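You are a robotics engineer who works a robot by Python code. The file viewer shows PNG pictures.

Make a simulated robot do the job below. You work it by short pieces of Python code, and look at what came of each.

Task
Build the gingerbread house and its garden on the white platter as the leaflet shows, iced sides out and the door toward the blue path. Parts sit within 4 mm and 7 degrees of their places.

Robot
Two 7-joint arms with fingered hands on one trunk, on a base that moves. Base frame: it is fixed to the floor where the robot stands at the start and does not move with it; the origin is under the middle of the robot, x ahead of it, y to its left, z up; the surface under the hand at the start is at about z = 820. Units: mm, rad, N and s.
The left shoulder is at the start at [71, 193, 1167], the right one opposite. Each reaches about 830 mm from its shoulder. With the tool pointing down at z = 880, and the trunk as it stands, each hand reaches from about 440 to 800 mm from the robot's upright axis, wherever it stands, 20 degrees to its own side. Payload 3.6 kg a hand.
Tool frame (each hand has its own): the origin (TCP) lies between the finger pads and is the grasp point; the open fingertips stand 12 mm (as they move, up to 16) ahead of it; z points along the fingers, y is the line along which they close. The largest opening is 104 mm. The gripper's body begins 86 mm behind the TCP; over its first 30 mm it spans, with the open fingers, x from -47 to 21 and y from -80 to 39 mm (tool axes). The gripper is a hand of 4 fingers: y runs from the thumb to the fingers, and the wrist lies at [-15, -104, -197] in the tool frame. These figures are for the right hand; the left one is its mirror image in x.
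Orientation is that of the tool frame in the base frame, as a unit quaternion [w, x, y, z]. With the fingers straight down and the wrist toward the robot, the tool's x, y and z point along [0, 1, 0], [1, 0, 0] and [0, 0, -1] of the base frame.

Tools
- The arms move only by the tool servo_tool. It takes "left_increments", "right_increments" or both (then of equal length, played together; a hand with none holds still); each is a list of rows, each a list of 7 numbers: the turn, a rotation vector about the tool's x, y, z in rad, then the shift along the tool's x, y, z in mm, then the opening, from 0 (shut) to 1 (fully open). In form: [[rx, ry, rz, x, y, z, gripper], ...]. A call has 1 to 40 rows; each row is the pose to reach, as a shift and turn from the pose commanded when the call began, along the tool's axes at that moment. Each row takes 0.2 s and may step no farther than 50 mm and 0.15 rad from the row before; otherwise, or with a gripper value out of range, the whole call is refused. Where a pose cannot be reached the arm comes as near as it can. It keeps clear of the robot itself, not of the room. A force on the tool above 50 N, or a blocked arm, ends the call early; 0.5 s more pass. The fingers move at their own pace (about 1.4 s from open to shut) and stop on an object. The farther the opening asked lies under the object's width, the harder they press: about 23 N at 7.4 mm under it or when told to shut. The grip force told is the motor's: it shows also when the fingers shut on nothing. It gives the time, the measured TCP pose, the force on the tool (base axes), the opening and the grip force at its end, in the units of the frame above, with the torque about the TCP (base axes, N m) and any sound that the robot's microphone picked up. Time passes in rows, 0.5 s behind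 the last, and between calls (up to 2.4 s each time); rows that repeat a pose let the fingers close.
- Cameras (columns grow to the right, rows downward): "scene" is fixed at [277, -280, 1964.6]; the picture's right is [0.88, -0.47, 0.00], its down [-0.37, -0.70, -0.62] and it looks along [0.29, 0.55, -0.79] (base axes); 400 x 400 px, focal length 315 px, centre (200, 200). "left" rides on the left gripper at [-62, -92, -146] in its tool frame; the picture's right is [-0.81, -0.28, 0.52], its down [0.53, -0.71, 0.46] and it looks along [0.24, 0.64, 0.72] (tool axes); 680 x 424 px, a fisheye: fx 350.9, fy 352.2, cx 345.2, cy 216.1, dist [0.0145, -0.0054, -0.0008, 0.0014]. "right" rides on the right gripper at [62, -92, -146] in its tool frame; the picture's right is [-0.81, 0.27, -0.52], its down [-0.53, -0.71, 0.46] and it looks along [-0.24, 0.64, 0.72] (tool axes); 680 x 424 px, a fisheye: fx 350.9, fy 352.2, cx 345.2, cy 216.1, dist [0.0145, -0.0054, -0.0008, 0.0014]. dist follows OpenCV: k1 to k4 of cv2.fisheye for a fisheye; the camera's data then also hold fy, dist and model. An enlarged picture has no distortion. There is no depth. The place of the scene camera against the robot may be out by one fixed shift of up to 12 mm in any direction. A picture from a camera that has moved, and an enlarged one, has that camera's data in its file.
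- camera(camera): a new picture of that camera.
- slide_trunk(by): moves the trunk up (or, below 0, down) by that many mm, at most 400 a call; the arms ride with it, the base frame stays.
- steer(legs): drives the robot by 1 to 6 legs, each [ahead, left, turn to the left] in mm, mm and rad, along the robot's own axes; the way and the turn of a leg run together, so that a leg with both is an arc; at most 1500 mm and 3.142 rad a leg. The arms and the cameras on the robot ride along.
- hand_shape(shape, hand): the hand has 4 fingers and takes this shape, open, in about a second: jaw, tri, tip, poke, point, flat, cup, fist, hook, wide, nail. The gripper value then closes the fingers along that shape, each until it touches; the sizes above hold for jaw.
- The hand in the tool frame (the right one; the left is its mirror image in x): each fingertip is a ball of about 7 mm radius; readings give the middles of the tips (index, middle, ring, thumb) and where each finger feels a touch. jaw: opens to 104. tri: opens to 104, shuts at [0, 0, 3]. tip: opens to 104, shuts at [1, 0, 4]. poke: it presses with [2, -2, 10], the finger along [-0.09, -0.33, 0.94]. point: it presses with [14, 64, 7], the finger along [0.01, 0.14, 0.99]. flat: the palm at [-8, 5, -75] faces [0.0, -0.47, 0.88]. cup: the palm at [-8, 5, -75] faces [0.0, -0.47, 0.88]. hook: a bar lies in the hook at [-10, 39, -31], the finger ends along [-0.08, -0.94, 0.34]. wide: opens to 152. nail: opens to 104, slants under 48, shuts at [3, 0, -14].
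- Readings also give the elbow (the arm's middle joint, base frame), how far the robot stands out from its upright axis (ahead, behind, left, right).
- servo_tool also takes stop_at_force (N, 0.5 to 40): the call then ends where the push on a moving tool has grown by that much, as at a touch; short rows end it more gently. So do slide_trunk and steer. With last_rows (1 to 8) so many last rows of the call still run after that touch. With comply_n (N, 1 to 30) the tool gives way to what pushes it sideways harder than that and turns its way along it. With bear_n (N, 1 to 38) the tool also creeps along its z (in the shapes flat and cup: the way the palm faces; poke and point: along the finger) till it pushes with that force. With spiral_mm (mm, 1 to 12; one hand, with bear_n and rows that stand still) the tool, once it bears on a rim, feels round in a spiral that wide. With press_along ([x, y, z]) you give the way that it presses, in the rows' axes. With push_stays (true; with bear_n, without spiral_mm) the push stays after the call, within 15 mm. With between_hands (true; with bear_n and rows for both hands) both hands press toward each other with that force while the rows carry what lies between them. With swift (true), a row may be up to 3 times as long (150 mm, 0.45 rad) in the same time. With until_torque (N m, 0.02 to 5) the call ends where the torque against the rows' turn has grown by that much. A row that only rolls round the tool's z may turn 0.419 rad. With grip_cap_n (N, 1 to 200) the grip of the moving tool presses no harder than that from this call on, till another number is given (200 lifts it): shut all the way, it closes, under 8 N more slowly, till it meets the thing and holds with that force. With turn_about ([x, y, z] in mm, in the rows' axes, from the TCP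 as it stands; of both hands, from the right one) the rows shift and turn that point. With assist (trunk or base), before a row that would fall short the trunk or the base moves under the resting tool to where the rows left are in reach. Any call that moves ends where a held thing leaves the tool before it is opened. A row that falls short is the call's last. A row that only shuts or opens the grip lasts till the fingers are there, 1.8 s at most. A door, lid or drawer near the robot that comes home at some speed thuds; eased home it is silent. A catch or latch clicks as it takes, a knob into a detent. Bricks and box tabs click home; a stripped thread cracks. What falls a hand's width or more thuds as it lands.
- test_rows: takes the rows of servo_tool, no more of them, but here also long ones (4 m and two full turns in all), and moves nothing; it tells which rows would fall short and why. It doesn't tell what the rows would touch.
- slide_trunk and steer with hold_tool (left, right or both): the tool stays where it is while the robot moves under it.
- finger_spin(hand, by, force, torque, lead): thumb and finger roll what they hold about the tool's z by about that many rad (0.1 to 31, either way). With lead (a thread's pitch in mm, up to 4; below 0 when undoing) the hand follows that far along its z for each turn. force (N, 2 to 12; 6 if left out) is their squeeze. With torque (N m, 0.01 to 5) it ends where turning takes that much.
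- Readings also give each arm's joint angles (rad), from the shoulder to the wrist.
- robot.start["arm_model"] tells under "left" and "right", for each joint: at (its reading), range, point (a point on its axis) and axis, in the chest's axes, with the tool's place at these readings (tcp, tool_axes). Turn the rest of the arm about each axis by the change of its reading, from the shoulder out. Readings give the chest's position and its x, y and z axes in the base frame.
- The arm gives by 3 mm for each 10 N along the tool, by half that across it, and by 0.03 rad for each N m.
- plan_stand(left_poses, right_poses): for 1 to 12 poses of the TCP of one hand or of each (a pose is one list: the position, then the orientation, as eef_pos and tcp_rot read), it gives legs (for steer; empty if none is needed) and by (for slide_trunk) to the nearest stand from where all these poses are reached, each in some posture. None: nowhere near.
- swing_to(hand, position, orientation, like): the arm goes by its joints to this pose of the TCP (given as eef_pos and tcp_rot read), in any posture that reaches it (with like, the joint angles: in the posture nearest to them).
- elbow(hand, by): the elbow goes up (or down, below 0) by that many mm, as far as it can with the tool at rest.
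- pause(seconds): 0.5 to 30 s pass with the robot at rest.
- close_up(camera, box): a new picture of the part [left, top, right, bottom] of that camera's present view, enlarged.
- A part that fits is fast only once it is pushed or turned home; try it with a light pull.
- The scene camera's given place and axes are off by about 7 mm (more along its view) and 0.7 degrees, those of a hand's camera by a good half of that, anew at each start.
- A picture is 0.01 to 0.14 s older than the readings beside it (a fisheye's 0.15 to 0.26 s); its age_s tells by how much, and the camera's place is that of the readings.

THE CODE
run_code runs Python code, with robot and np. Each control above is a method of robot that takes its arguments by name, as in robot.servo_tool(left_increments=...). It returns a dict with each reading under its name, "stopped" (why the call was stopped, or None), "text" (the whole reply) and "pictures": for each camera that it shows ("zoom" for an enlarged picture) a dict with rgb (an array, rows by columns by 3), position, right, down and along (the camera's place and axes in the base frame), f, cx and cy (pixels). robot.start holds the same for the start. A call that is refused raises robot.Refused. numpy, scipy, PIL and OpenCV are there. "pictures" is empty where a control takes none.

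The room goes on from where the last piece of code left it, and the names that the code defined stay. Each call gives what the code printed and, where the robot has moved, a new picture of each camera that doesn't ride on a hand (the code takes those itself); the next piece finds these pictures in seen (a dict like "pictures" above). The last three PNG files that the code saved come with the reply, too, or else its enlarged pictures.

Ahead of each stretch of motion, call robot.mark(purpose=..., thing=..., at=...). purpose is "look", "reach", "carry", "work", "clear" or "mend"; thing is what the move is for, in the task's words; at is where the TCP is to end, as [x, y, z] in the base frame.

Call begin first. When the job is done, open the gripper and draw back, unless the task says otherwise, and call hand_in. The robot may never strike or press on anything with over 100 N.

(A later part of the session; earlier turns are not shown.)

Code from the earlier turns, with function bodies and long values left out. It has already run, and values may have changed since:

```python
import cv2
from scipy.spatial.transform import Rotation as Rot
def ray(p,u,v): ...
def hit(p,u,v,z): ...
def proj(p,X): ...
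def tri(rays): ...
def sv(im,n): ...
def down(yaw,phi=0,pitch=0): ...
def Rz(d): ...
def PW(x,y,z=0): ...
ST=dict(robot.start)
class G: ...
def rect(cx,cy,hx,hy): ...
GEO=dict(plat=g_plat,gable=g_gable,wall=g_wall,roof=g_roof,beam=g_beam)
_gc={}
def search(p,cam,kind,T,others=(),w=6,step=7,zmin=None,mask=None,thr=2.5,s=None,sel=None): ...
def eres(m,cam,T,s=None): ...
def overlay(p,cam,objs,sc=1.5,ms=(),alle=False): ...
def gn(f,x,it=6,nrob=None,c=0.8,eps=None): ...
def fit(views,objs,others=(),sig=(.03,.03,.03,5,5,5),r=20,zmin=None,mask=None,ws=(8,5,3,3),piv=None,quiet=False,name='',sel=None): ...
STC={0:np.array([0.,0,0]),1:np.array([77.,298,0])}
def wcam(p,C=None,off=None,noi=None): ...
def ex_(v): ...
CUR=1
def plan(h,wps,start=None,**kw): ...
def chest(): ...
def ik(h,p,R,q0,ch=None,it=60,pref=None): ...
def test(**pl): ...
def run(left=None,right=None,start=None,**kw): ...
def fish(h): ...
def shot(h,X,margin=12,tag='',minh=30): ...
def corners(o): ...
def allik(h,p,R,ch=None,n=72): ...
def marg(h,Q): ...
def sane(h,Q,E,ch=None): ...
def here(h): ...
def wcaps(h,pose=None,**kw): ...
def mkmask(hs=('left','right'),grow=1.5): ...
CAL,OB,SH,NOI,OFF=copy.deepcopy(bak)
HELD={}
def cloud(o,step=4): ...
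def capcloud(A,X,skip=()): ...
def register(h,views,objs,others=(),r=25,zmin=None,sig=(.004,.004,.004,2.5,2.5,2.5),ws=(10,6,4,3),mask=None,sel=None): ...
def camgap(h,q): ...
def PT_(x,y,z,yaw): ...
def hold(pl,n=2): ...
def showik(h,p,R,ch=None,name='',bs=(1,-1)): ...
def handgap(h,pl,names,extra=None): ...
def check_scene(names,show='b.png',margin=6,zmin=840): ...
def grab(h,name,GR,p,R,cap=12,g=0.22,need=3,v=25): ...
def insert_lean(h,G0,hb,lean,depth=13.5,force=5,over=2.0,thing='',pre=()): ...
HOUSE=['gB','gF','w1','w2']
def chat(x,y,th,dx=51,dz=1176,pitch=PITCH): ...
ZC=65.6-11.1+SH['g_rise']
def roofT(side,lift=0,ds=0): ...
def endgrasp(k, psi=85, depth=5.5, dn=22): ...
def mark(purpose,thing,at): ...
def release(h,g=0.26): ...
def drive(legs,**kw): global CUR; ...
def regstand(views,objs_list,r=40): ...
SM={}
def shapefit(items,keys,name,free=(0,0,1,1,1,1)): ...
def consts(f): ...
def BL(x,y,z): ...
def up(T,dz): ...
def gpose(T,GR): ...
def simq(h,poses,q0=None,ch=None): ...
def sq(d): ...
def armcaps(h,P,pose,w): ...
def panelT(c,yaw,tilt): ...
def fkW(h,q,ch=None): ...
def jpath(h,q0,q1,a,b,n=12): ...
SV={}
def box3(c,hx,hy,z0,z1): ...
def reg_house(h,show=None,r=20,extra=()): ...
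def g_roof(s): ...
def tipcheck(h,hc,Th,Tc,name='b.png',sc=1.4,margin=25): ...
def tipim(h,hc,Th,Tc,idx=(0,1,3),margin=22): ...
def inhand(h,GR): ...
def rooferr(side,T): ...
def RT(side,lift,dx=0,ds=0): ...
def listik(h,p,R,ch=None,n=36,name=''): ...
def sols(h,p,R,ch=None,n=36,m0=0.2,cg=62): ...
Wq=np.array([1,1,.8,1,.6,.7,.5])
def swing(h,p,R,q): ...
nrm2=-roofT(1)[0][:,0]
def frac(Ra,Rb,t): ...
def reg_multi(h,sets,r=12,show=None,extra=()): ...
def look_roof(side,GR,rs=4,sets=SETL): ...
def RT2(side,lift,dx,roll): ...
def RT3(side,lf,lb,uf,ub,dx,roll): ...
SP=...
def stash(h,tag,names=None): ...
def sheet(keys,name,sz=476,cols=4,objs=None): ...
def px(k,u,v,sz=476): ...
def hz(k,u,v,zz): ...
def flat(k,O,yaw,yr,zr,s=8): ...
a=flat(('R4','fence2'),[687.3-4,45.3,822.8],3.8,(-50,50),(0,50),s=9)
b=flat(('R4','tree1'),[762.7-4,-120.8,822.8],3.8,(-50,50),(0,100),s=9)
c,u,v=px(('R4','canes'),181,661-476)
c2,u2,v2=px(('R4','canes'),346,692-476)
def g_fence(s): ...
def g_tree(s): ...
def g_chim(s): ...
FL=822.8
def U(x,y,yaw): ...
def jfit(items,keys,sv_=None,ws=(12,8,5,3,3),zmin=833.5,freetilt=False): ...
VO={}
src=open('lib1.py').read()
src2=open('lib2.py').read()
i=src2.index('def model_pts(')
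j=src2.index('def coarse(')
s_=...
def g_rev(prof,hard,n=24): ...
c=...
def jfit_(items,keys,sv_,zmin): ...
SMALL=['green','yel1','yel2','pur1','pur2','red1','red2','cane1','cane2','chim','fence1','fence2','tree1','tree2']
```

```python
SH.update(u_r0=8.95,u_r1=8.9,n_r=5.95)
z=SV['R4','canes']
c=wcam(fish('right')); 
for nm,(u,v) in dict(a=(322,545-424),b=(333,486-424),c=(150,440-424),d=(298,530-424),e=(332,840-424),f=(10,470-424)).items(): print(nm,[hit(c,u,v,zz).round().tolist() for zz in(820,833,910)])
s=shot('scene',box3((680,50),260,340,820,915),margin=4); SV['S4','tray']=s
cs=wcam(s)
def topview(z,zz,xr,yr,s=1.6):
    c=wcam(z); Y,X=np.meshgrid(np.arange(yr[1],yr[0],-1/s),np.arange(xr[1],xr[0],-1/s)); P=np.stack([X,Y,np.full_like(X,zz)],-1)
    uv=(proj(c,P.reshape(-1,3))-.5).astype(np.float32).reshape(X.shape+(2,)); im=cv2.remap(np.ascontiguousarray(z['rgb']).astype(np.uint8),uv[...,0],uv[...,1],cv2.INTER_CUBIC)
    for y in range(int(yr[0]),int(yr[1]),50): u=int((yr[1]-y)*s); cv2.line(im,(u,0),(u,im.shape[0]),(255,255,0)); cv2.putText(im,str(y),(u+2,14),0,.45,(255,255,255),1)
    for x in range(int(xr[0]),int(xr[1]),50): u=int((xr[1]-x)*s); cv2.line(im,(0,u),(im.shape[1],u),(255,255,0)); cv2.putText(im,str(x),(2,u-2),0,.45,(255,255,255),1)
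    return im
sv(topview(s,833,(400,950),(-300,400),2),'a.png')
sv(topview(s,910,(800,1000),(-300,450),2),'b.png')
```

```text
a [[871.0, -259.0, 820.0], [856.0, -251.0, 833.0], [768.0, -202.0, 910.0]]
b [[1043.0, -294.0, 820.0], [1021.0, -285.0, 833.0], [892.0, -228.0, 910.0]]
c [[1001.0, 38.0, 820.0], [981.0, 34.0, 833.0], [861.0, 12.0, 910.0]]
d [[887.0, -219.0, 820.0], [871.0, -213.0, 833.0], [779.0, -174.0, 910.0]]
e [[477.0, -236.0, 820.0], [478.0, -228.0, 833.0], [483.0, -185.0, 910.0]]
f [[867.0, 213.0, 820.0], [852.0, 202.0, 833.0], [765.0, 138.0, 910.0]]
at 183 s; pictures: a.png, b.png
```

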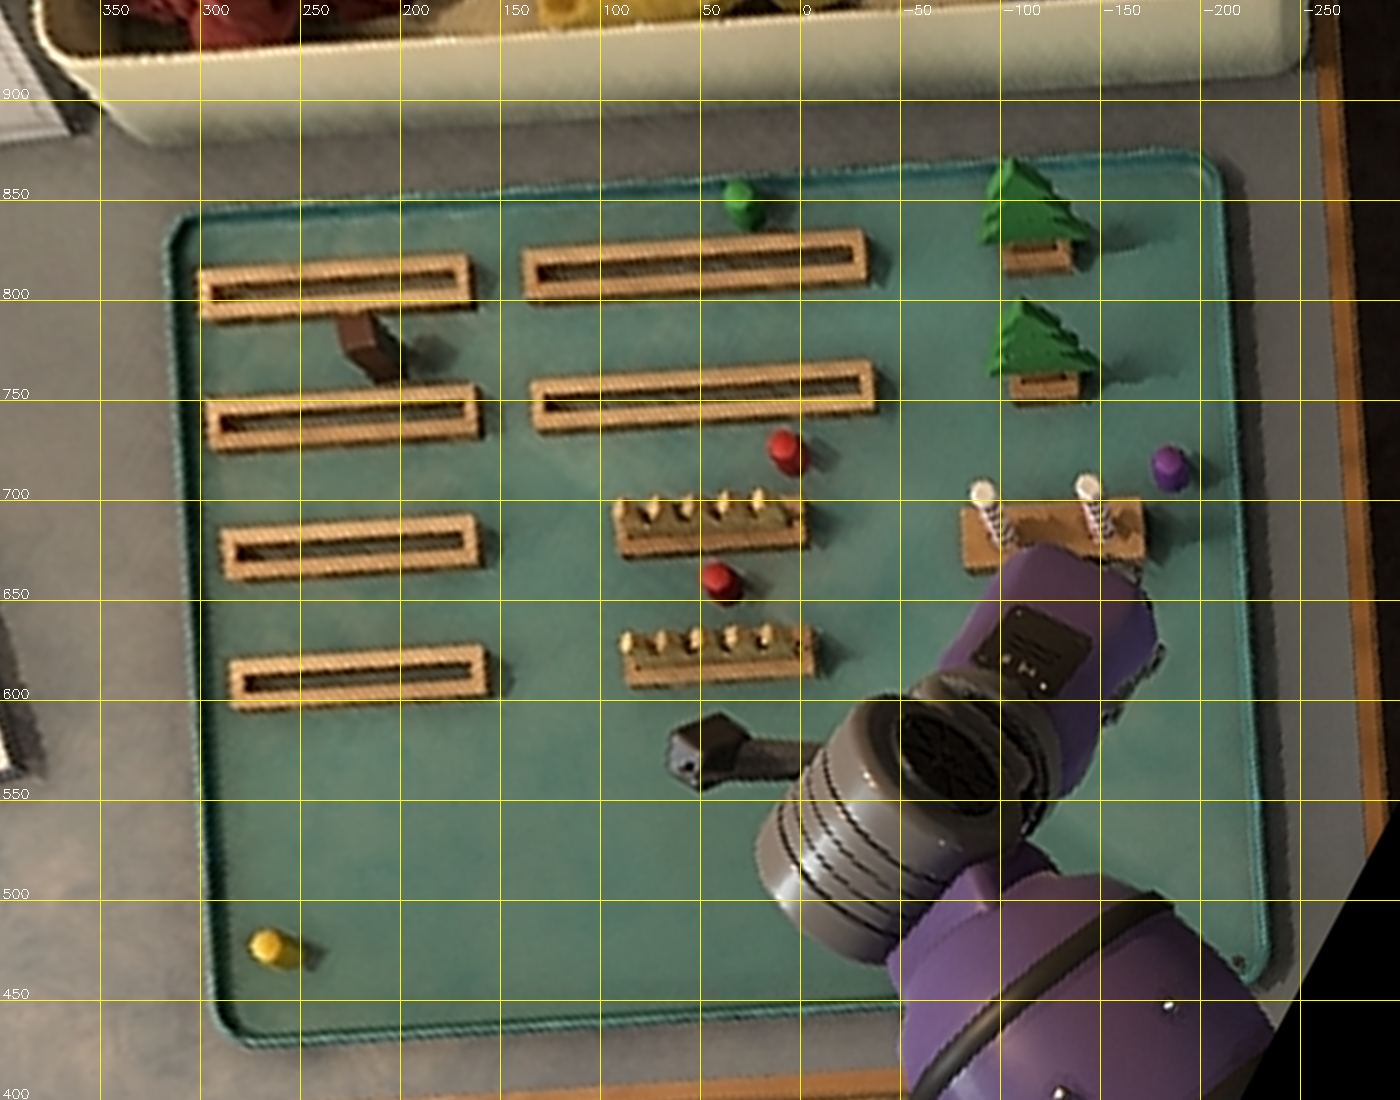

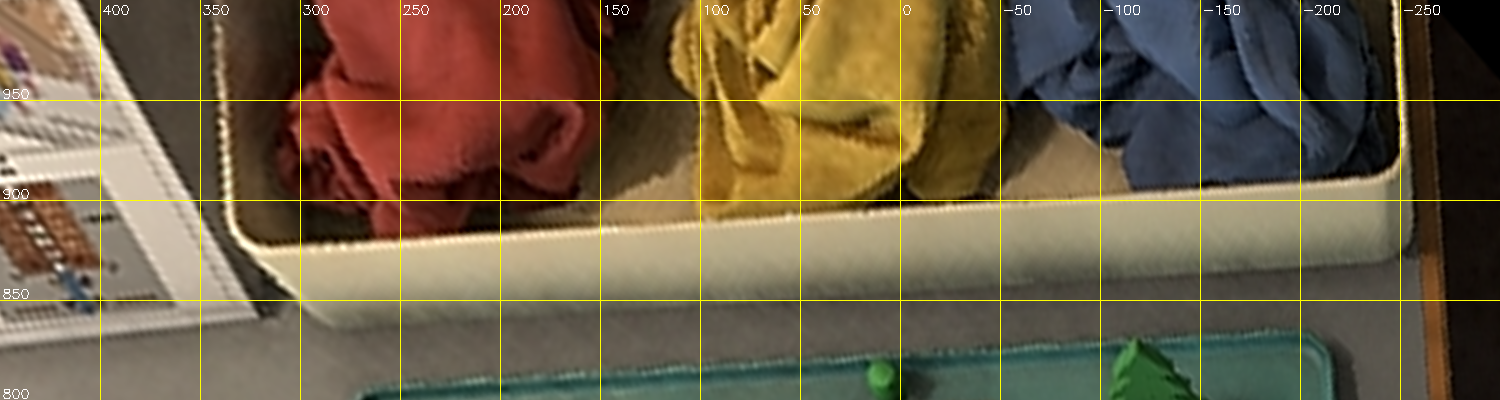

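```python
def boxcloud(c,hx,hy,z0,z1,yaw=3.6,st=2.5):
    P=[]; xs=np.linspace(-hx,hx,max(2,int(2*hx/st))); ys=np.linspace(-hy,hy,max(2,int(2*hy/st))); zs=np.linspace(z0,z1,max(2,int((z1-z0)/st)))
    P+=[[x,y,z1] for x in xs for y in ys]+[[x,y,z] for x in(-hx,hx) for y in ys for z in zs]+[[x,y,z] for x in xs for y in(-hy,hy) for z in zs]
    return np.array(P)@Rz(yaw).T+[c[0],c[1],0]
HOLD=np.vstack([boxcloud(c,hx,hy,823,833.3) for c,hx,hy in(((752.6,48.4),11,85.5),((817.8,52.5),11,85.5),((622.5,41),11,46.5),((687.5,45),11,46.5),((763.3,-121.2),11,17),((828.4,-117.3),11,17),((741,228),11,68),((806,232),11,68),((676,224),11,64),((611,220),11,64))]+[boxcloud((683.6,-126),16,45.5,823,835)])
def seg(a,b,st=2): return np.array(a,float)+np.linspace(0,1,int(np.linalg.norm(np.subtract(b,a))/st))[:,None]*np.subtract(b,a)
cs_=[(875,-208),(842,316),(426,290),(461,-234)]; cc=np.mean(cs_,0)
RIM=np.vstack([seg(np.r_[cc+(np.array(cs_[i])-cc)*f,z],np.r_[cc+(np.array(cs_[i-1])-cc)*f,z]) for i in range(4) for f,z in((1,833),(.99,832),(.986,829))])
BASK=np.vstack([seg((912,-250,z),(874,335,z),4) for z in np.arange(822,916,4)])
def traycloud(skip=()): return np.vstack([HOLD,RIM,BASK]+[cloud(OB[n],2.5) for n in SMALL if n not in skip and n not in HOUSE])
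def housecloud(): return np.vstack([cloud(OB[n],2.5) for n in HOUSE])
def tipcaps(p,R,w,h='left'):
    C=wcaps(h,(p,R),w=w,shape='tri'); out=[]
    for i,(a,b,r) in enumerate(C):
        if i in(2,5): out+=[(a,a+(b-a)*.35,8.6),(a,b,7.2)]
        elif i==11: out+=[(a,a+(b-a)*.35,9.5),(a,b+R[:,1]*1.0,7.4)]
        else: out.append((a,b,r))
    return out
def near(X,p,r=260): return X[np.linalg.norm(X-p,axis=1)<r]
def gumgrasp(T,yaw,pitch,zc=13.8,phi=1.5):
    R=down(yaw,phi,pitch); return T[1]+T[0]@np.array([0,0,zc])-R@np.array([0,0.8,3.5]),R
print(down(-86,0,10))
for n in('red1','red2','green'):
    X=near(traycloud([n]),OB[n][1][1]); print(n)
    for pitch in(-15,-10,0):
        print('  pitch',pitch,[(yaw,capcloud(tipcaps(*gumgrasp(OB[n][1],yaw,pitch,14.3),24),X)[:2]) for yaw in(-100,-93,-86,-80,-73,-60)])
```

```text
[[ 1.    0.07 -0.01]
 [ 0.07 -0.98  0.17]
 [ 0.   -0.17 -0.98]]
red1
  pitch -15 [(-100, (2.7, 9)), (-93, (2.1, 9)), (-86, (2.2, 9)), (-80, (2.9, 9)), (-73, (1.2, 5)), (-60, (-3.7, 5))]
  pitch -10 [(-100, (4.5, 9)), (-93, (3.2, 9)), (-86, (2.4, 9)), (-80, (2.4, 9)), (-73, (0.4, 5)), (-60, (-4.4, 5))]
  pitch 0 [(-100, (2.6, 9)), (-93, (2.8, 9)), (-86, (2.8, 7)), (-80, (1.0, 7)), (-73, (-1.2, 5)), (-60, (-8.1, 5))]
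red2
  pitch -15 [(-100, (7.9, 14)), (-93, (8.9, 7)), (-86, (7.0, 7)), (-80, (5.6, 7)), (-73, (4.2, 7)), (-60, (2.2, 12))]
  pitch -10 [(-100, (8.1, 14)), (-93, (8.1, 7)), (-86, (6.2, 7)), (-80, (4.6, 7)), (-73, (3.1, 7)), (-60, (0.9, 7))]
  pitch 0 [(-100, (7.9, 3)), (-93, (7.0, 7)), (-86, (4.8, 7)), (-80, (3.0, 7)), (-73, (1.2, 7)), (-60, (-1.6, 7))]
green
  pitch -15 [(-100, (-1.6, 14)), (-93, (0.6, 14)), (-86, (2.1, 7)), (-80, (1.6, 7)), (-73, (1.4, 7)), (-60, (1.4, 14))]
  pitch -10 [(-100, (-1.0, 14)), (-93, (1.1, 14)), (-86, (0.7, 7)), (-80, (0.1, 7)), (-73, (-0.2, 7)), (-60, (0.5, 7))]
  pitch 0 [(-100, (-0.5, 3)), (-93, (-1.0, 7)), (-86, (-2.0, 7)), (-80, (-2.9, 7)), (-73, (-3.4, 7)), (-60, (-2.4, 8))]
at 183 s; pictures: none, as the robot has not moved
```

```python
def TO(yaw,lean=0,rake=0): return down(yaw,lean,-rake)
print(TO(0,10,0)[:,0],TO(0,0,10)[:,1])
def gumgrasp(T,yaw,lean,rake=1.5,zc=13.8):
    R=TO(yaw,lean,rake); return T[1]+T[0]@np.array([0,0,zc])-R@np.array([0,0.8,3.5]),R
for n in('red1','red2','green'):
    X=near(traycloud([n]),OB[n][1][1]); print(n)
    for lean in(0,8,14):
        print('  lean',lean,[(yaw,)+capcloud(tipcaps(*gumgrasp(OB[n][1],yaw,lean,1.5,14.3),24),X)[:2] for yaw in(-100,-93,-86,-80,-73,-60)])
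HX=housecloud()
for nm,xy in(('near left',(-100.3,26.1)),('near right',(-100.3,-26.1))):
    T=PT_(xy[0],xy[1],-4,0); print(nm)
    for lean in(0,8,14,20):
        print('  lean',lean,[(yaw,)+capcloud(tipcaps(*gumgrasp(T,yaw,lean,1.5,14.3),27),HX)[:2] for yaw in(-125,-110,-95,-80,-65,-45)])
```

```text
[0.   0.98 0.17] [0.98 0.   0.17]
red1
  lean 0 [(-100, 2.0, 9), (-93, 2.5, 9), (-86, 2.9, 7), (-80, 1.1, 7), (-73, -1.8, 5), (-60, -8.0, 5)]
  lean 8 [(-100, 1.0, 1), (-93, 5.5, 7), (-86, 3.5, 7), (-80, 1.8, 7), (-73, 0.3, 7), (-60, -4.9, 5)]
  lean 14 [(-100, -2.5, 1), (-93, 2.1, 1), (-86, 4.0, 7), (-80, 2.4, 7), (-73, 1.0, 7), (-60, -2.6, 5)]
red2
  lean 0 [(-100, 8.1, 3), (-93, 7.0, 7), (-86, 4.9, 7), (-80, 3.1, 7), (-73, 1.3, 7), (-60, -1.4, 7)]
  lean 8 [(-100, 7.8, 3), (-93, 7.5, 7), (-86, 5.4, 7), (-80, 3.7, 7), (-73, 2.0, 7), (-60, -0.5, 7)]
  lean 14 [(-100, 7.8, 3), (-93, 7.9, 7), (-86, 5.9, 7), (-80, 4.2, 7), (-73, 2.6, 7), (-60, -0.6, 12)]
green
  lean 0 [(-100, -0.1, 3), (-93, -0.8, 7), (-86, -1.8, 7), (-80, -2.7, 7), (-73, -3.1, 7), (-60, -3.3, 8)]
  lean 8 [(-100, -0.7, 3), (-93, 0.2, 7), (-86, -0.8, 7), (-80, -1.6, 7), (-73, -1.9, 7), (-60, -0.9, 7)]
  lean 14 [(-100, -1.1, 3), (-93, 0.7, 3), (-86, 0.0, 7), (-80, -0.7, 7), (-73, -1.1, 7), (-60, -0.3, 7)]
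near left
  lean 0 [(-125, -18.0, 11), (-110, -16.6, 17), (-95, -16.2, 17), (-80, -16.2, 17), (-65, -16.7, 17), (-45, -16.5, 17)]
  lean 8 [(-125, -12.6, 11), (-110, -5.5, 17), (-95, -6.7, 17), (-80, -9.8, 17), (-65, -14.0, 17), (-45, -16.5, 17)]
  lean 14 [(-125, -7.6, 11), (-110, 0.8, 11), (-95, 2.9, 17), (-80, -0.2, 17), (-65, -4.7, 17), (-45, -9.8, 17)]
  lean 20 [(-125, -4.0, 12), (-110, 4.2, 12), (-95, 7.0, 10), (-80, 8.3, 10), (-65, 5.0, 17), (-45, -0.8, 17)]
near right
  lean 0 [(-125, -17.8, 11), (-110, -14.3, 18), (-95, -14.3, 18), (-80, -12.9, 18), (-65, -15.4, 17), (-45, -16.8, 17)]
  lean 8 [(-125, -13.5, 18), (-110, -13.4, 18), (-95, -11.5, 18), (-80, -6.5, 17), (-65, -9.6, 8), (-45, -10.1, 8)]
  lean 14 [(-125, -14.1, 18), (-110, -11.7, 18), (-95, -4.9, 18), (-80, -1.1, 8), (-65, -8.0, 8), (-45, -10.0, 8)]
  lean 20 [(-125, -12.0, 18), (-110, -5.4, 18), (-95, 4.2, 18), (-80, 4.1, 8), (-65, -3.2, 8), (-45, -9.2, 8)]
at 183 s; pictures: none, as the robot has not moved
```

```python
ZB=ZC+SH['b_h']
def plategrasp(T,z,lean=0,rake=1.5,y=0):
    R=T[0]@TO(0,lean,rake); return T[1]+T[0]@np.array([0,y,z])-R@np.array([0,0,3.5]),R
TASK={}
TASK['chim']=(plategrasp(OB['chim'][1],30),plategrasp(PT_(39,0,ZB-7.5,0),30))
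for n,x in(('red2',13),('green',-13),('red1',-39)): TASK[n]=(gumgrasp(OB[n][1],-93,13 if n=='green' else 8),gumgrasp(PT_(x,0,ZB-7.5,0),-80,13 if n=='green' else 8))
TASK['cane1']=(gumgrasp(OB['cane1'][1],-40,0,zc=63),gumgrasp(PT_(-80,90,-11,0),43,0,zc=63))
TASK['cane2']=(gumgrasp(OB['cane2'][1],-40,0,zc=63),gumgrasp(PT_(-80,-90,-11,0),-15,0,zc=63))
TASK['tree1']=(plategrasp(OB['tree1'][1],68,-10),plategrasp(PT_(5,122,-11,0),68,-10))
TASK['tree2']=(plategrasp(OB['tree2'][1],68,-15),plategrasp(PT_(5,-122,-11,0),68,-15))
TASK['yel1']=(gumgrasp(OB['yel1'][1],-60,20),gumgrasp(PT_(-100,26,-4,0),-85,20))
TASK['pur1']=(gumgrasp(OB['pur1'][1],-86,20),gumgrasp(PT_(-100,-26,-4,0),-87,20))
TASK['pur2']=(gumgrasp(OB['pur2'][1],-50,0),gumgrasp(PT_(-140,26,-4,0),-50,0))
TASK['yel2']=(gumgrasp(OB['yel2'][1],-50,0),gumgrasp(PT_(-140,-26,-4,0),-50,0))
TASK['fence1']=(plategrasp(OB['fence1'][1],22),plategrasp(PT_(-143,95,-11,0),22))
TASK['fence2']=(plategrasp(OB['fence2'][1],22),plategrasp(PT_(-143,-95,-11,0),22))
def qual(p,R,ch):
    Q,E,d=allik('left',p,R,ch,n=24)
    if not len(Q): return (-1,d,None)
    ok=sane('left',Q,E,ch)&(Q[:,5]<0); Q=Q[ok]
    if not len(Q): return (-.5,d,None)
    m=marg('left',Q); m=np.minimum(m,(np.array([camgap('left',q) for q in Q])-45)/60); m=np.minimum(m,(603-d)/90); i=m.argmax(); return (m[i],d,Q[i])
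for st_ in((93.7,220.4,0),(95,220,-15),(100,200,-25),(100,150,-20),(100,130,-28),(100,100,-20),(100,170,-35),(100,60,-15)):
    ch_=chat(*st_); print(st_,' '.join('%s %.2f/%.2f'%(n,qual(*a,ch_)[0],qual(*b,ch_)[0]) for n,(a,b) in TASK.items()))
```

```text
(93.7, 220.4, 0) chim 0.49/0.81 red2 -1.00/0.32 green -1.00/0.47 red1 0.32/0.46 cane1 -1.00/0.51 cane2 -1.00/0.57 tree1 -1.00/0.81 tree2 -1.00/0.81 yel1 0.09/0.66 pur1 -1.00/0.68 pur2 -1.00/0.73 yel2 -1.00/0.66 fence1 0.22/0.37 fence2 0.15/0.30
(95, 220, -15) chim 0.76/0.81 red2 0.15/0.39 green -1.00/0.50 red1 0.78/0.46 cane1 0.26/0.40 cane2 -1.00/0.42 tree1 -1.00/0.81 tree2 -1.00/0.67 yel1 -1.00/0.65 pur1 0.20/0.68 pur2 -1.00/0.57 yel2 0.23/0.55 fence1 0.54/0.31 fence2 0.56/0.14
(100, 200, -25) chim 0.71/0.72 red2 0.67/0.37 green -1.00/0.49 red1 0.80/0.41 cane1 0.65/0.42 cane2 0.45/0.39 tree1 0.09/0.81 tree2 -1.00/0.60 yel1 -1.00/0.50 pur1 0.59/0.52 pur2 -1.00/0.44 yel2 0.58/0.56 fence1 0.53/0.38 fence2 0.64/0.08
(100, 150, -20) chim 0.72/0.79 red2 0.71/0.23 green -1.00/0.45 red1 0.79/0.37 cane1 0.68/0.57 cane2 0.50/0.52 tree1 0.28/0.81 tree2 -1.00/0.73 yel1 -1.00/0.63 pur1 0.63/0.63 pur2 0.05/0.50 yel2 0.63/0.52 fence1 0.57/0.53 fence2 0.67/0.18
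(100, 130, -28) chim 0.73/0.70 red2 0.79/0.08 green 0.01/0.44 red1 0.79/0.42 cane1 0.81/0.65 cane2 0.80/0.56 tree1 0.72/0.71 tree2 0.32/0.75 yel1 -1.00/0.51 pur1 0.81/0.51 pur2 0.51/0.43 yel2 0.81/0.43 fence1 0.47/0.64 fence2 0.61/0.20
(100, 100, -20) chim 0.77/0.81 red2 0.77/-1.00 green -1.00/0.24 red1 0.78/0.34 cane1 0.81/0.71 cane2 0.68/0.65 tree1 0.59/0.49 tree2 0.20/0.81 yel1 -1.00/0.61 pur1 0.80/0.63 pur2 0.41/0.51 yel2 0.79/0.53 fence1 0.50/0.72 fence2 0.63/0.28
(100, 170, -35) chim 0.68/0.59 red2 0.80/0.36 green 0.13/0.45 red1 0.76/0.36 cane1 0.81/0.54 cane2 0.81/0.45 tree1 0.72/0.78 tree2 0.33/0.64 yel1 -1.00/0.51 pur1 0.81/0.49 pur2 0.48/0.43 yel2 0.81/0.41 fence1 0.47/0.54 fence2 0.62/0.12
(100, 60, -15) chim 0.81/0.81 red2 0.75/-1.00 green -1.00/-1.00 red1 0.76/-1.00 cane1 0.81/0.81 cane2 0.68/0.79 tree1 0.59/0.14 tree2 0.23/0.81 yel1 -1.00/0.42 pur1 0.80/0.63 pur2 0.48/0.50 yel2 0.79/0.47 fence1 0.49/0.79 fence2 0.63/0.39
at 183 s; pictures: none, as the robot has not moved
```

```python
STN=(100,172,-36); chN=chat(*STN)
def yawT(T,a): return (T[0]@Rz(a),T[1])
TASK['chim']=(plategrasp(yawT(OB['chim'][1],-90),30,8),plategrasp(PT_(39,0,ZB-7.5,-90),30,8))
TASK['green']=(gumgrasp(OB['green'][1],-93,15),gumgrasp(PT_(-13,0,ZB-7.5,0),-80,15))
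TASK['yel1']=(gumgrasp(OB['yel1'][1],-115,0),gumgrasp(PT_(-140,-26,-4,0),-80,0))
TASK['yel2']=(gumgrasp(OB['yel2'][1],-60,20),gumgrasp(PT_(-100,26,-4,0),-85,20))
print(' '.join('%s %.2f(%.0f)/%.2f(%.0f)'%((n,)+qual(*a,chN)[:2]+qual(*b,chN)[:2]) for n,(a,b) in TASK.items()))
b0=np.array(ST['robot x, y, heading']); print(b0,OFF[CUR],STC[CUR])
pL,RL_=here('left')
ph,Rh=TASK['chim'][0]; ph=ph+[-10,0,150]
Qz=Rz(-STN[2]); pt=Qz@(ph-[STN[0],STN[1],0])+[93.7,220.4,0]; Rt=Qz@Rh; print(pt)
plL=plan('left',[(pL-RL_[:,2]*40+nrm2*6,RL_,.24,14),(pL-RL_[:,2]*45+[0,12,70],frac(RL_,Rt,.35),.28,35),(pt,Rt,.3)],v=36,w=.12)
a=simq('left',plL); print(len(plL),sq(a)); print(handgap('left',plL,HOUSE)); t=test(left=plL)
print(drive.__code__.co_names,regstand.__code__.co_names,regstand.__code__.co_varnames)
```

```text
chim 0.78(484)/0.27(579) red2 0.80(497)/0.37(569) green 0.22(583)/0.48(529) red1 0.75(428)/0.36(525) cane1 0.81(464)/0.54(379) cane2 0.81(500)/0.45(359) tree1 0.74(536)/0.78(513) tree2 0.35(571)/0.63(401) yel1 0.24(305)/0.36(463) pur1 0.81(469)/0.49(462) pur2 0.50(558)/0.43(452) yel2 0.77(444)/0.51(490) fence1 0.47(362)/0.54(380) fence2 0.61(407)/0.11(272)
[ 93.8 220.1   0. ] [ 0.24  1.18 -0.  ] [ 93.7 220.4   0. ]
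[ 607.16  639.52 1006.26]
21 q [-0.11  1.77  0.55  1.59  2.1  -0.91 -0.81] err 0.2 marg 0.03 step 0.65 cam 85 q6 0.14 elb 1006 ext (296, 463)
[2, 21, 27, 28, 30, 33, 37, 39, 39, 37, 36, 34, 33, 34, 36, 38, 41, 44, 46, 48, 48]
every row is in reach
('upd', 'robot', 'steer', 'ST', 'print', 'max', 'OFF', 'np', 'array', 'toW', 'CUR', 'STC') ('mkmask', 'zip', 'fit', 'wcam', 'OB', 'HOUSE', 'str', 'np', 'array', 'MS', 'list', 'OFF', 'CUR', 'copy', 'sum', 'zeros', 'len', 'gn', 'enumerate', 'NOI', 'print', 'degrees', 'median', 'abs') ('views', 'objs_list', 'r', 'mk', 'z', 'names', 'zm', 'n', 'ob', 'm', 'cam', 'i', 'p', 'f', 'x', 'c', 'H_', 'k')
at 183 s; pictures: scene
```

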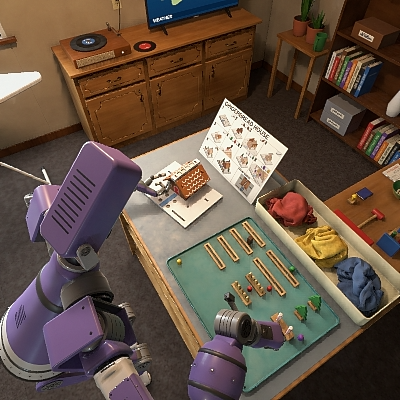

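```python
qpick=qual(*TASK['chim'][0],chN)[2]; print(qpick)
p1_=pL-RL_[:,2]*42+nrm2*8+[0,0,6]; qa=ik('left',p1_,RL_,ST['left_joint angles'])[0]
Q,E=sols('left',pt,Rt,chest(),n=72,m0=.3,cg=70); m=Q[:,5]<0; Q,E=Q[m],E[m]
i=np.argmin(np.linalg.norm((Q-qa)*Wq,axis=1)+1.2*np.linalg.norm((Q-qpick)*Wq,axis=1)); qb=Q[i]; print(qa,qb,E[i])
JP=jpath('left',qa,qb,(p1_,RL_),(pt,Rt),10); print([p.round().tolist() for p,R in JP]); print(handgap('left',[(p,R,.25) for p,R in JP],HOUSE))
```

```text
[ 1.74  1.36 -1.55  1.47  1.99 -0.69 -0.95]
[-0.26  0.79  0.54  2.12  1.57 -0.38 -2.97] [ 1.52  1.41 -0.82  1.59  1.79 -1.16 -0.7 ] [ 235.01  714.08 1143.79]
[[544.0, 616.0, 920.0], [576.0, 583.0, 912.0], [602.0, 553.0, 908.0], [622.0, 531.0, 908.0], [635.0, 519.0, 912.0], [643.0, 518.0, 918.0], [645.0, 528.0, 928.0], [644.0, 548.0, 942.0], [637.0, 575.0, 960.0], [625.0, 606.0, 982.0], [607.0, 640.0, 1006.0]]
[28, 6, -2, -7, -10, -9, -8, -9, -5, 16, 49]
at 183 s; pictures: none, as the robot has not moved
```

```python
for f1,dz,dy,dx in((.35,70,12,0),(.5,60,0,0),(.6,55,-10,0),(.5,50,-30,0),(.5,60,30,0),(.45,45,0,-10)):
    pl=plan('left',[(pL-RL_[:,2]*40+nrm2*6,frac(RL_,Rt,.04),.24,14),(pL-RL_[:,2]*48+[dx,dy,dz],frac(RL_,Rt,f1),.28,35),(pt,Rt,.3)],v=36,w=.12)
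    a=simq('left',pl); print(f1,dz,dy,len(pl),sq(a),min(handgap('left',pl,HOUSE)[2:])); print('   q6',np.array(a['Q'])[:,5].round(2)[:12],'q5',np.array(a['Q'])[:,4].round(1)[:12])
```

```text
0.35 70 12 20 q [-0.1   1.78  0.54  1.59  2.1  -0.91 -0.81] err 0.0 marg 0.19 step 0.36 cam 85 q6 0.01 elb 1021 ext (293, 463) 28
   q6 [-0.01 -0.06 -0.26 -0.43 -0.57 -0.69 -0.8  -0.88 -0.94 -0.98 -1.   -1.01] q5 [1.3 1.2 1.1 1.1 1.1 1.1 1.1 1.1 1.2 1.2 1.3 1.3]
0.5 60 0 20 q [-0.05  1.8   0.47  1.59  2.13 -0.89 -0.83] err 0.0 marg 0.18 step 0.36 cam 82 q6 0.01 elb 1007 ext (292, 463) 28
   q6 [-0.01 -0.06 -0.26 -0.42 -0.55 -0.67 -0.78 -0.87 -0.96 -1.02 -1.06 -1.07] q5 [1.3 1.2 1.1 1.1 1.  1.  1.  1.  1.1 1.1 1.2 1.3]
0.6 55 -10 20 q [-0.03  1.81  0.44  1.59  2.15 -0.88 -0.84] err 0.0 marg 0.18 step 0.36 cam 82 q6 0.01 elb 1002 ext (291, 463) 24
   q6 [-0.01 -0.06 -0.25 -0.41 -0.54 -0.66 -0.77 -0.86 -0.95 -1.02 -1.07 -1.1 ] q5 [1.3 1.2 1.1 1.  1.  1.  1.  1.  1.  1.1 1.1 1.2]
0.5 50 -30 20 q [ 1.16  1.28 -0.31  1.59  1.63 -1.32 -0.67] err 0.0 marg 0.13 step 0.36 cam 75 q6 0.01 elb 990 ext (277, 463) 18
   q6 [-0.01 -0.06 -0.27 -0.44 -0.58 -0.71 -0.82 -0.93 -1.01 -1.08 -1.12 -1.14] q5 [1.3 1.2 1.1 1.  1.  0.9 0.9 0.9 1.  1.  1.1 1.2]
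0.5 60 30 20 q [-0.1   1.78  0.55  1.59  2.1  -0.91 -0.81] err 0.0 marg 0.24 step 0.36 cam 84 q6 0.01 elb 1023 ext (307, 463) 27
   q6 [-0.01 -0.06 -0.23 -0.38 -0.5  -0.61 -0.72 -0.81 -0.89 -0.95 -1.   -1.02] q5 [1.3 1.2 1.1 1.1 1.1 1.1 1.1 1.1 1.2 1.2 1.3 1.3]
0.45 45 0 20 q [-0.04  1.8   0.46  1.59  2.14 -0.88 -0.83] err 0.0 marg 0.17 step 0.36 cam 83 q6 0.01 elb 1005 ext (288, 463) 26
   q6 [-0.01 -0.06 -0.25 -0.41 -0.54 -0.66 -0.76 -0.86 -0.94 -1.   -1.04 -1.06] q5 [1.3 1.2 1.1 1.1 1.  1.  1.  1.  1.1 1.1 1.2 1.2]
at 183 s; pictures: none, as the robot has not moved
```

```python
plL=plan('left',[(pL-RL_[:,2]*40+nrm2*6,frac(RL_,Rt,.04),.24,14),(pL-RL_[:,2]*48+[0,30,62],frac(RL_,Rt,.5),.28,35),(pt,Rt,.3)],v=36,w=.12)
t=test(left=plL); assert 'every row' in t
mark('clear','second roof panel',pt)
run(left=plL)
def leg(to):
    x,y,h=ST['robot x, y, heading']; th=np.radians(to[2])-h; d=Rz(-np.degrees(h))[:2,:2]@(np.array(to[:2])-[x,y])
    M=np.array([[np.sin(th),-(1-np.cos(th))],[1-np.cos(th),np.sin(th)]])/th if abs(th)>1e-4 else np.eye(2); a=np.linalg.solve(M,d); return [float(a[0]),float(a[1]),float(th)]
print(leg(STN))
z=shot('scene',np.vstack([corners(OB[n]) for n in HOUSE]),margin=10); sv(overlay(z,wcam(z),[OB['plat']]+[OB[n] for n in HOUSE],2.2),'a.png')
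```

```text
every row is in reach
t 187.9 rows 20 stopped: None left joints allow a turn about the tool's z of: [2.269, -1.92]
left pos [ 607.46  640.73 1007.07] F [0.4, 0.2, -0.5] T [0.0, 0.0, 0.0] w 31.1 gf 0.0 q [ 1.13  1.25 -0.24  1.58  1.6  -1.37 -0.67] elb [250.5, 702.2, 1094.7]
   off target [0.31 1.2  0.81] [-0.12  0.01  0.02]
[21.04220642797726, -44.597952110762584, -0.6313185307179586]
at 188 s; pictures: scene, a.png
```

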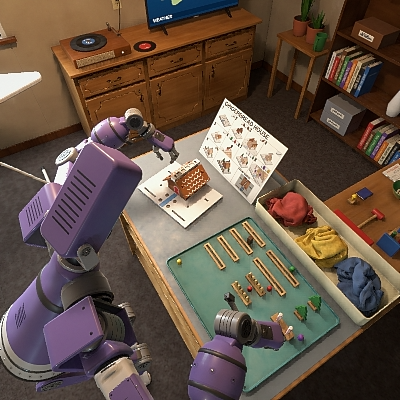

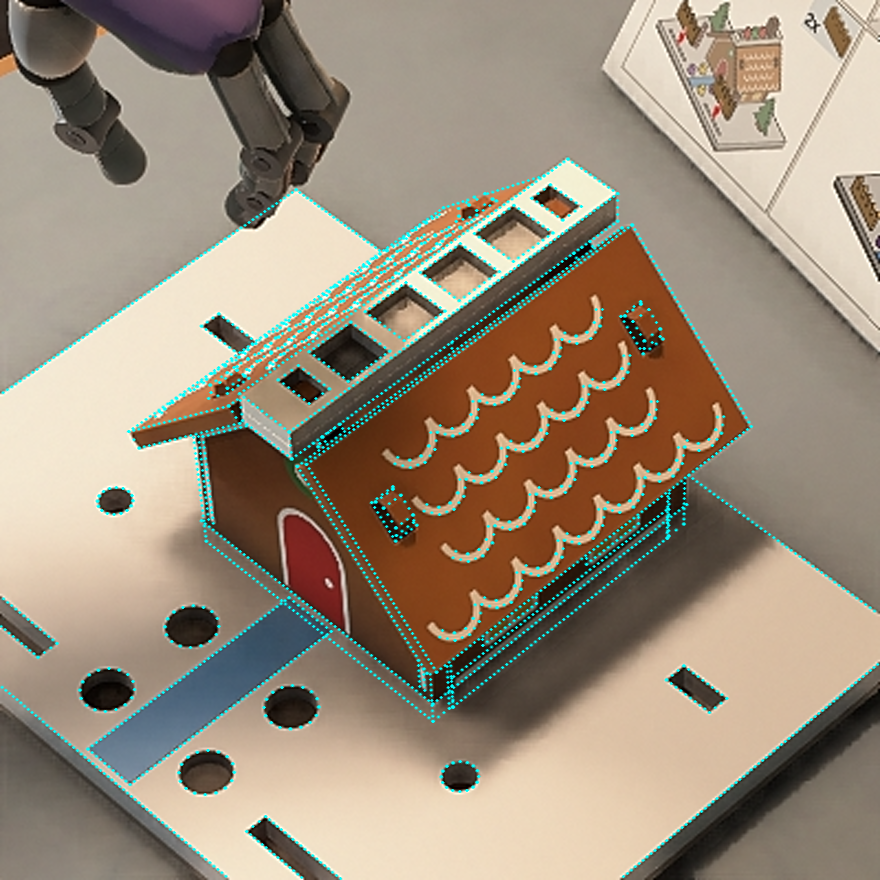

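```python
a=fish('left'); sv(a['rgb'],'c.png')
SET2=[[PW(x,y,0) for x in(-160,-70) for y in(-135,60)]]
reg_multi('left',SET2,r=15,show='b.png')
z=shot('left',[PW(x,y,0) for x in(-152,-88) for y in(-38,38)],margin=6); c=wcam(z); im=overlay(z,c,[OB['plat']],1.4)
for dep,col in((-5,(255,0,0)),(-7.5,(0,255,0)),(-10,(0,0,255))):
    for hx in(SH['p_dx1'],SH['p_dx2']):
        for k in(-1,1):
            for u,v in proj(c,np.array([PW(hx+9.5*np.cos(t),k*SH['p_dy']+9.5*np.sin(t),dep) for t in np.linspace(0,6.28,24)]))*1.4: cv2.circle(im,(int(u),int(v)),1,col,-1)
sv(im,'a.png'); SV['L5','holes']=z
```

```text
register left n 701 inl 0.89 hand is off its reading by [-0.1  -0.25 -0.24] [ 0.23  0.17 -0.14]
at 188 s; pictures: c.png, b.png, a.png
```

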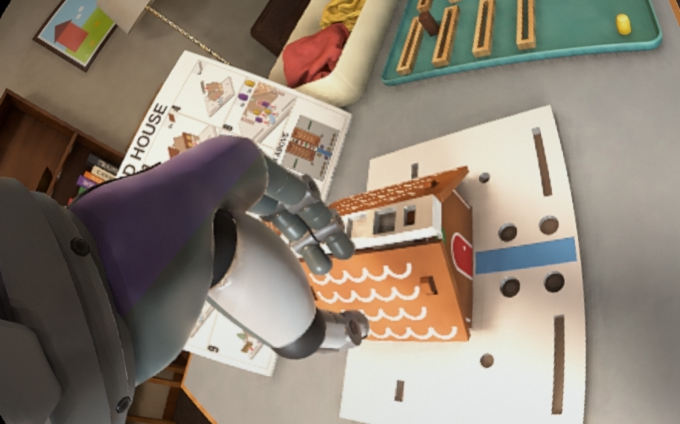

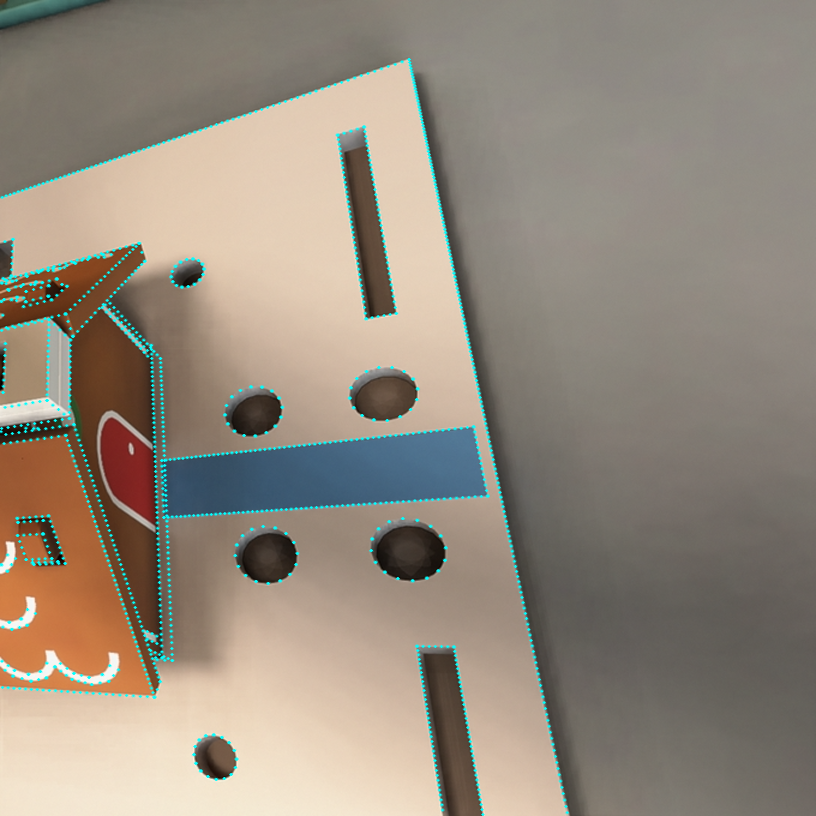

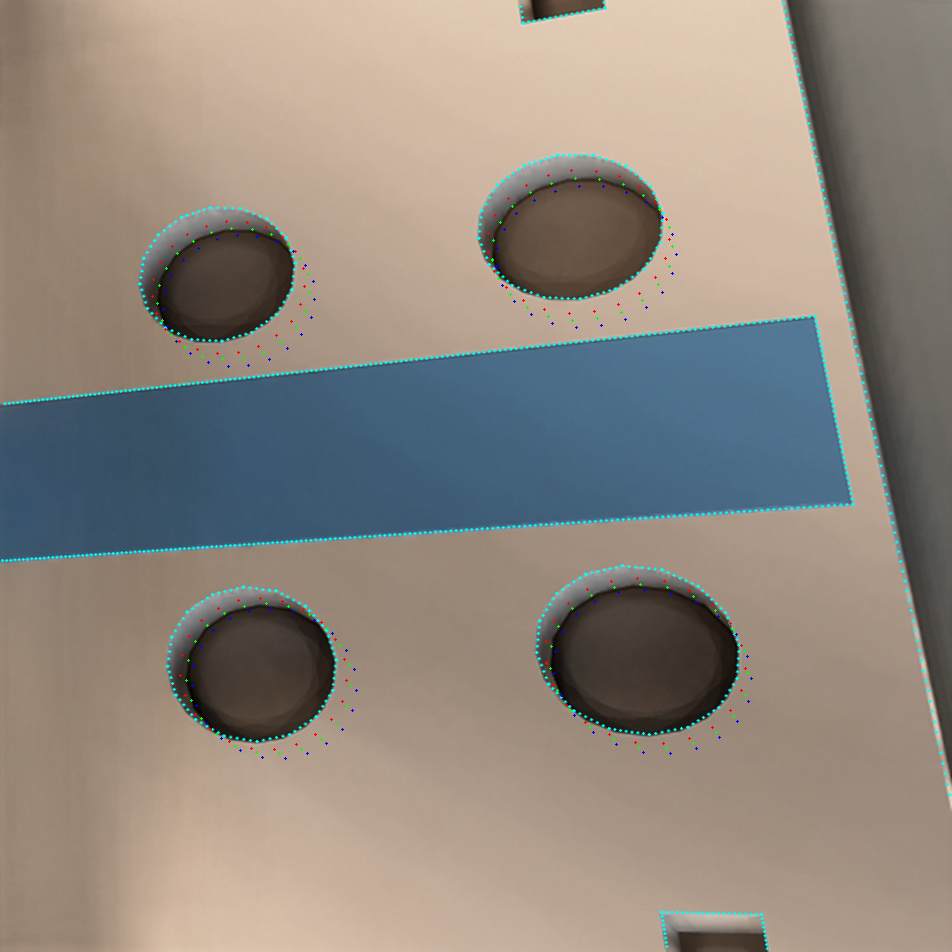

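```python
mark('reach','chimney',TASK['chim'][0][0])
drive([leg(STN)])
print(ST['robot x, y, heading'],CUR,OFF[CUR],STC[CUR],ST['chest position'])
a=fish('left');b=fish('right'); sv(np.vstack([a['rgb'],b['rgb']]),'c.png')
print(here('left')[0],here('right')[0])
```

```text
steer None [100.0, 171.0, -0.639] [141.6, 136.3, 1171.3] 190.1
[100.0, 171.0, -0.639] 3 [ 0.2   1.18 -0.  ] [100. 171.   0.] [141.6, 136.3, 1171.3]
[ 763.42  201.9  1008.23] [ 246.5  -397.26  999.01]
at 190 s; pictures: scene, c.png
```

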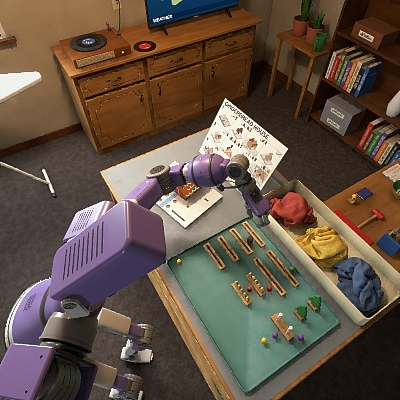

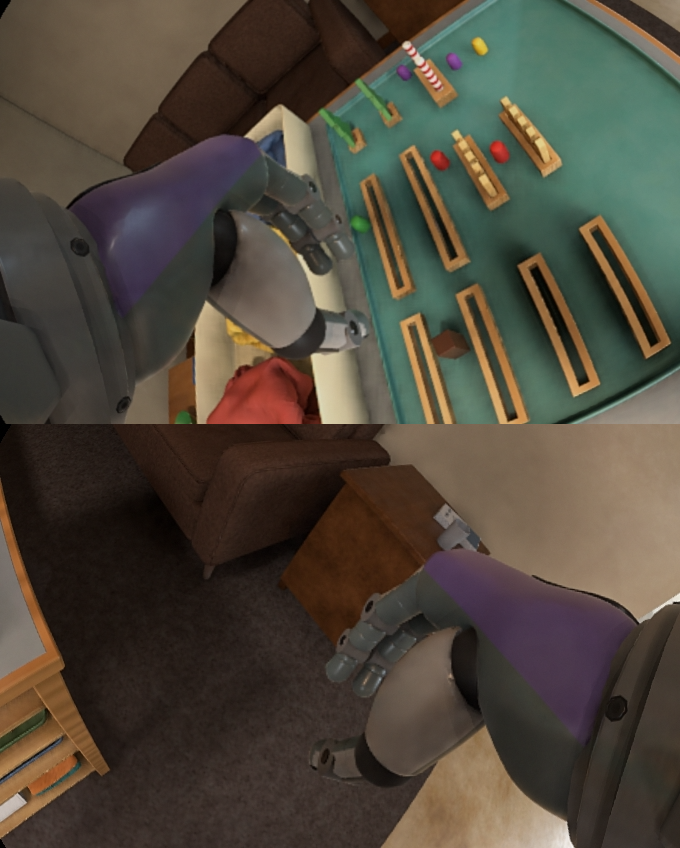

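```python
z1=shot('left',corners(OB['chim']),margin=25); z2=shot('left',np.vstack([corners(OB[n]) for n in('fence1','fence2','red1','red2')]),margin=15); z3=shot('left',np.vstack([corners(OB[n]) for n in('tree1','tree2','cane1','yel2')]),margin=15)
L_=[['chim'],['fence1','fence2','red1','red2'],['tree1','tree2','yel2','pur1','pur2']]
regstand([z1,z2,z3],L_)
print(OFF[CUR])
sv(np.hstack([cv2.resize(overlay(z,wcam(z),[OB[n] for n in l],1),(640,640)) for z,l in zip((z1,z2,z3),L_)]),'a.png')
```

```text
fit left['chim'] n 81 of 105 med 0.19 inl 0.94 rot [-0.02  0.    0.26] t [-0.57  3.24  0.74] sd [0.11 0.11 0.36] [0.82 0.89 0.88]
fit left['fence1', 'fence2', 'red1', 'red2'] n 424 of 439 med 0.53 inl 0.71 rot [-0.06 -0.02  0.19] t [-0.24  3.26  0.57] sd [0.1  0.09 0.07] [0.61 0.53 0.53]
fit left['tree1', 'tree2', 'yel2', 'pur1', 'pur2'] n 235 of 248 med 0.35 inl 0.82 rot [-0.04  0.    0.17] t [-0.09  2.81  1.33] sd [0.1  0.09 0.16] [1.44 0.7  0.78]
stand offset [ 0.04 -0.67] -0.25081400923269126 noise [array([0.16, 0.04, 0.22])] med 0.5676785904555355
[ 0.04 -0.67 -0.  ]
at 190 s; pictures: a.png
```

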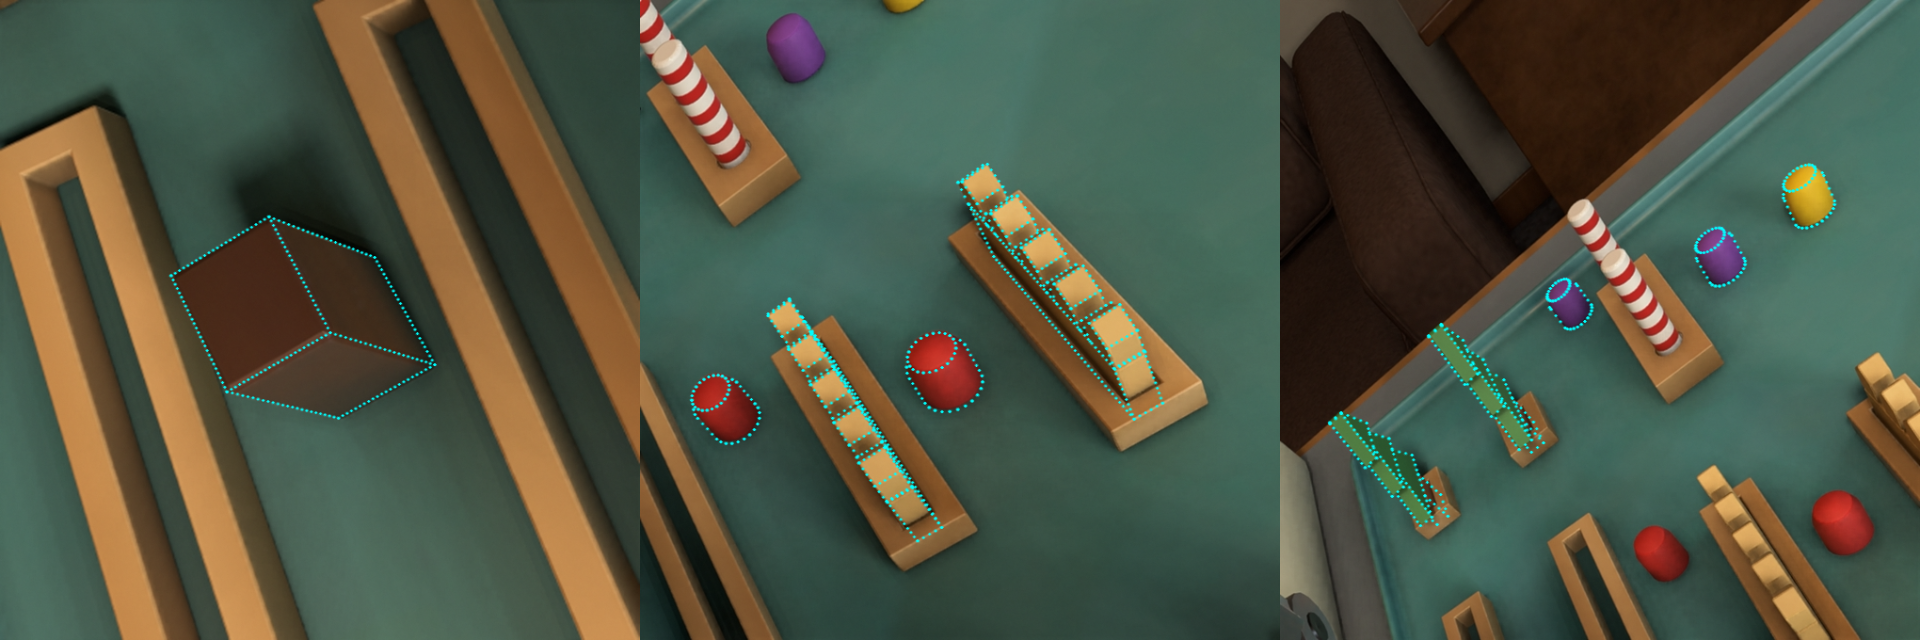

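```python
def inview(h,X,m=25):
    c=wcam(fish(h)); uv=proj(c,np.atleast_2d(X)); return bool(((uv[:,0]>m)&(uv[:,0]<680-m)&(uv[:,1]>m)&(uv[:,1]<424-m)&((X-c['position'])@c['along']>30)).all())
def look_tray(name,h='left',show='a.png',r=25):
    """register on the part to be picked, helped by the other parts in view; then refit the part alone"""
    left=[n for n in SMALL if n not in HOUSE and n not in [v[0] for v in HELD.values()]]; mk0=mkmask(); c=wcam(fish(h)); vs=[];ns=[]
    for n in [name]+sorted([k for k in left if k!=name],key=lambda k:np.linalg.norm(OB[k][1][1]-OB[name][1][1]))[:6]:
        X=corners(OB[n]); m=X.mean(0)[None]
        if n==name or (inview(h,m) and not mk0(c,m,None)[0]): vs.append(shot(h,X,margin=14,minh=35)); ns.append(n)
    def mk(cam,X,uv):
        low=np.zeros(len(X),bool)
        for n in ns:
            if OB[n][0] in('fence','tree','cane'): low|=(np.linalg.norm((X-OB[n][1][1])[:,:2],axis=1)<(45 if OB[n][0]=='fence' else 14))&(X[:,2]<836)
        return mk0(cam,X,uv)|low
    register(h,vs,[OB[n] for n in ns],others=[OB[n] for n in left if n not in ns and OB[n][0]!='gum'],r=r,sig=(.002,.002,.002,2.,2.,2.),mask=mk)
    z=vs[0]; c=wcam(z); ob=fit([(z,c)],[OB[name]],others=[OB[n] for n in left if n!=name and OB[n][0]!='gum'],sig=(1e-4,1e-4,1e-4 if OB[name][0] in('gum','cane') else .02,1.5,1.5,.01),r=0,ws=(10,6,4,3),mask=mk,name=name+' (with %s)'%','.join(ns[1:]))
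    OB[name]=ob[0]
    if show: sv(overlay(z,c,ob,1.0),show)
GRc=plategrasp((np.eye(3),np.zeros(3)),30,8)
def chimgrasp(): return plategrasp(yawT(OB['chim'][1],-90),30,8)
pg,Rg=chimgrasp()
pl=hold(plan('left',[(pg+[0,0,60],Rg,.3,25),(pg+[0,0,25],Rg,.3)],v=32))
run(left=pl)
look_tray('chim')
pg,Rg=chimgrasp(); p,R=here('left'); print((pg-p)@R,ST['left_fingertips'])
```

```text
t 192.0 rows 9 stopped: None left_mean force: [-0.01, 0.08, -0.25] | right_mean force: [-0.07, 0.33, -0.22] | left joints allow a turn about the tool's z of: [2.269, -2.269]
left pos [771.85 208.41 882.49] F [-0.3, 0.2, 0.2] T [0.01, 0.0, 0.0] w 31.1 gf 0.1 q [ 0.82  1.2  -0.21  1.51  1.58 -1.09 -0.83] elb [496.5, 470.3, 1055.2]
   off target [ 0.1  -0.86  1.23] [ 0.07  0.11 -0.01]
register left n 707 inl 0.82 hand is off its reading by [ 0.65  1.09 -1.19] [ 0.12 -0.11  0.17]
fit chim (with fence2,red1,red2) n 47 of 215 med 0.67 inl 0.57 rot [-0.    0.    1.41] t [-0.22  0.34  0.  ] sd [0.01 0.01 0.48] [0.06 0.21 0.01]
[-4.42 -0.84 24.65] [[-9.5, 22.2, 4.0], [7.8, 22.0, 4.3], [24.8, -7.7, -55.8], [-0.1, -23.2, 3.1]]
at 192 s; pictures: scene, a.png
```

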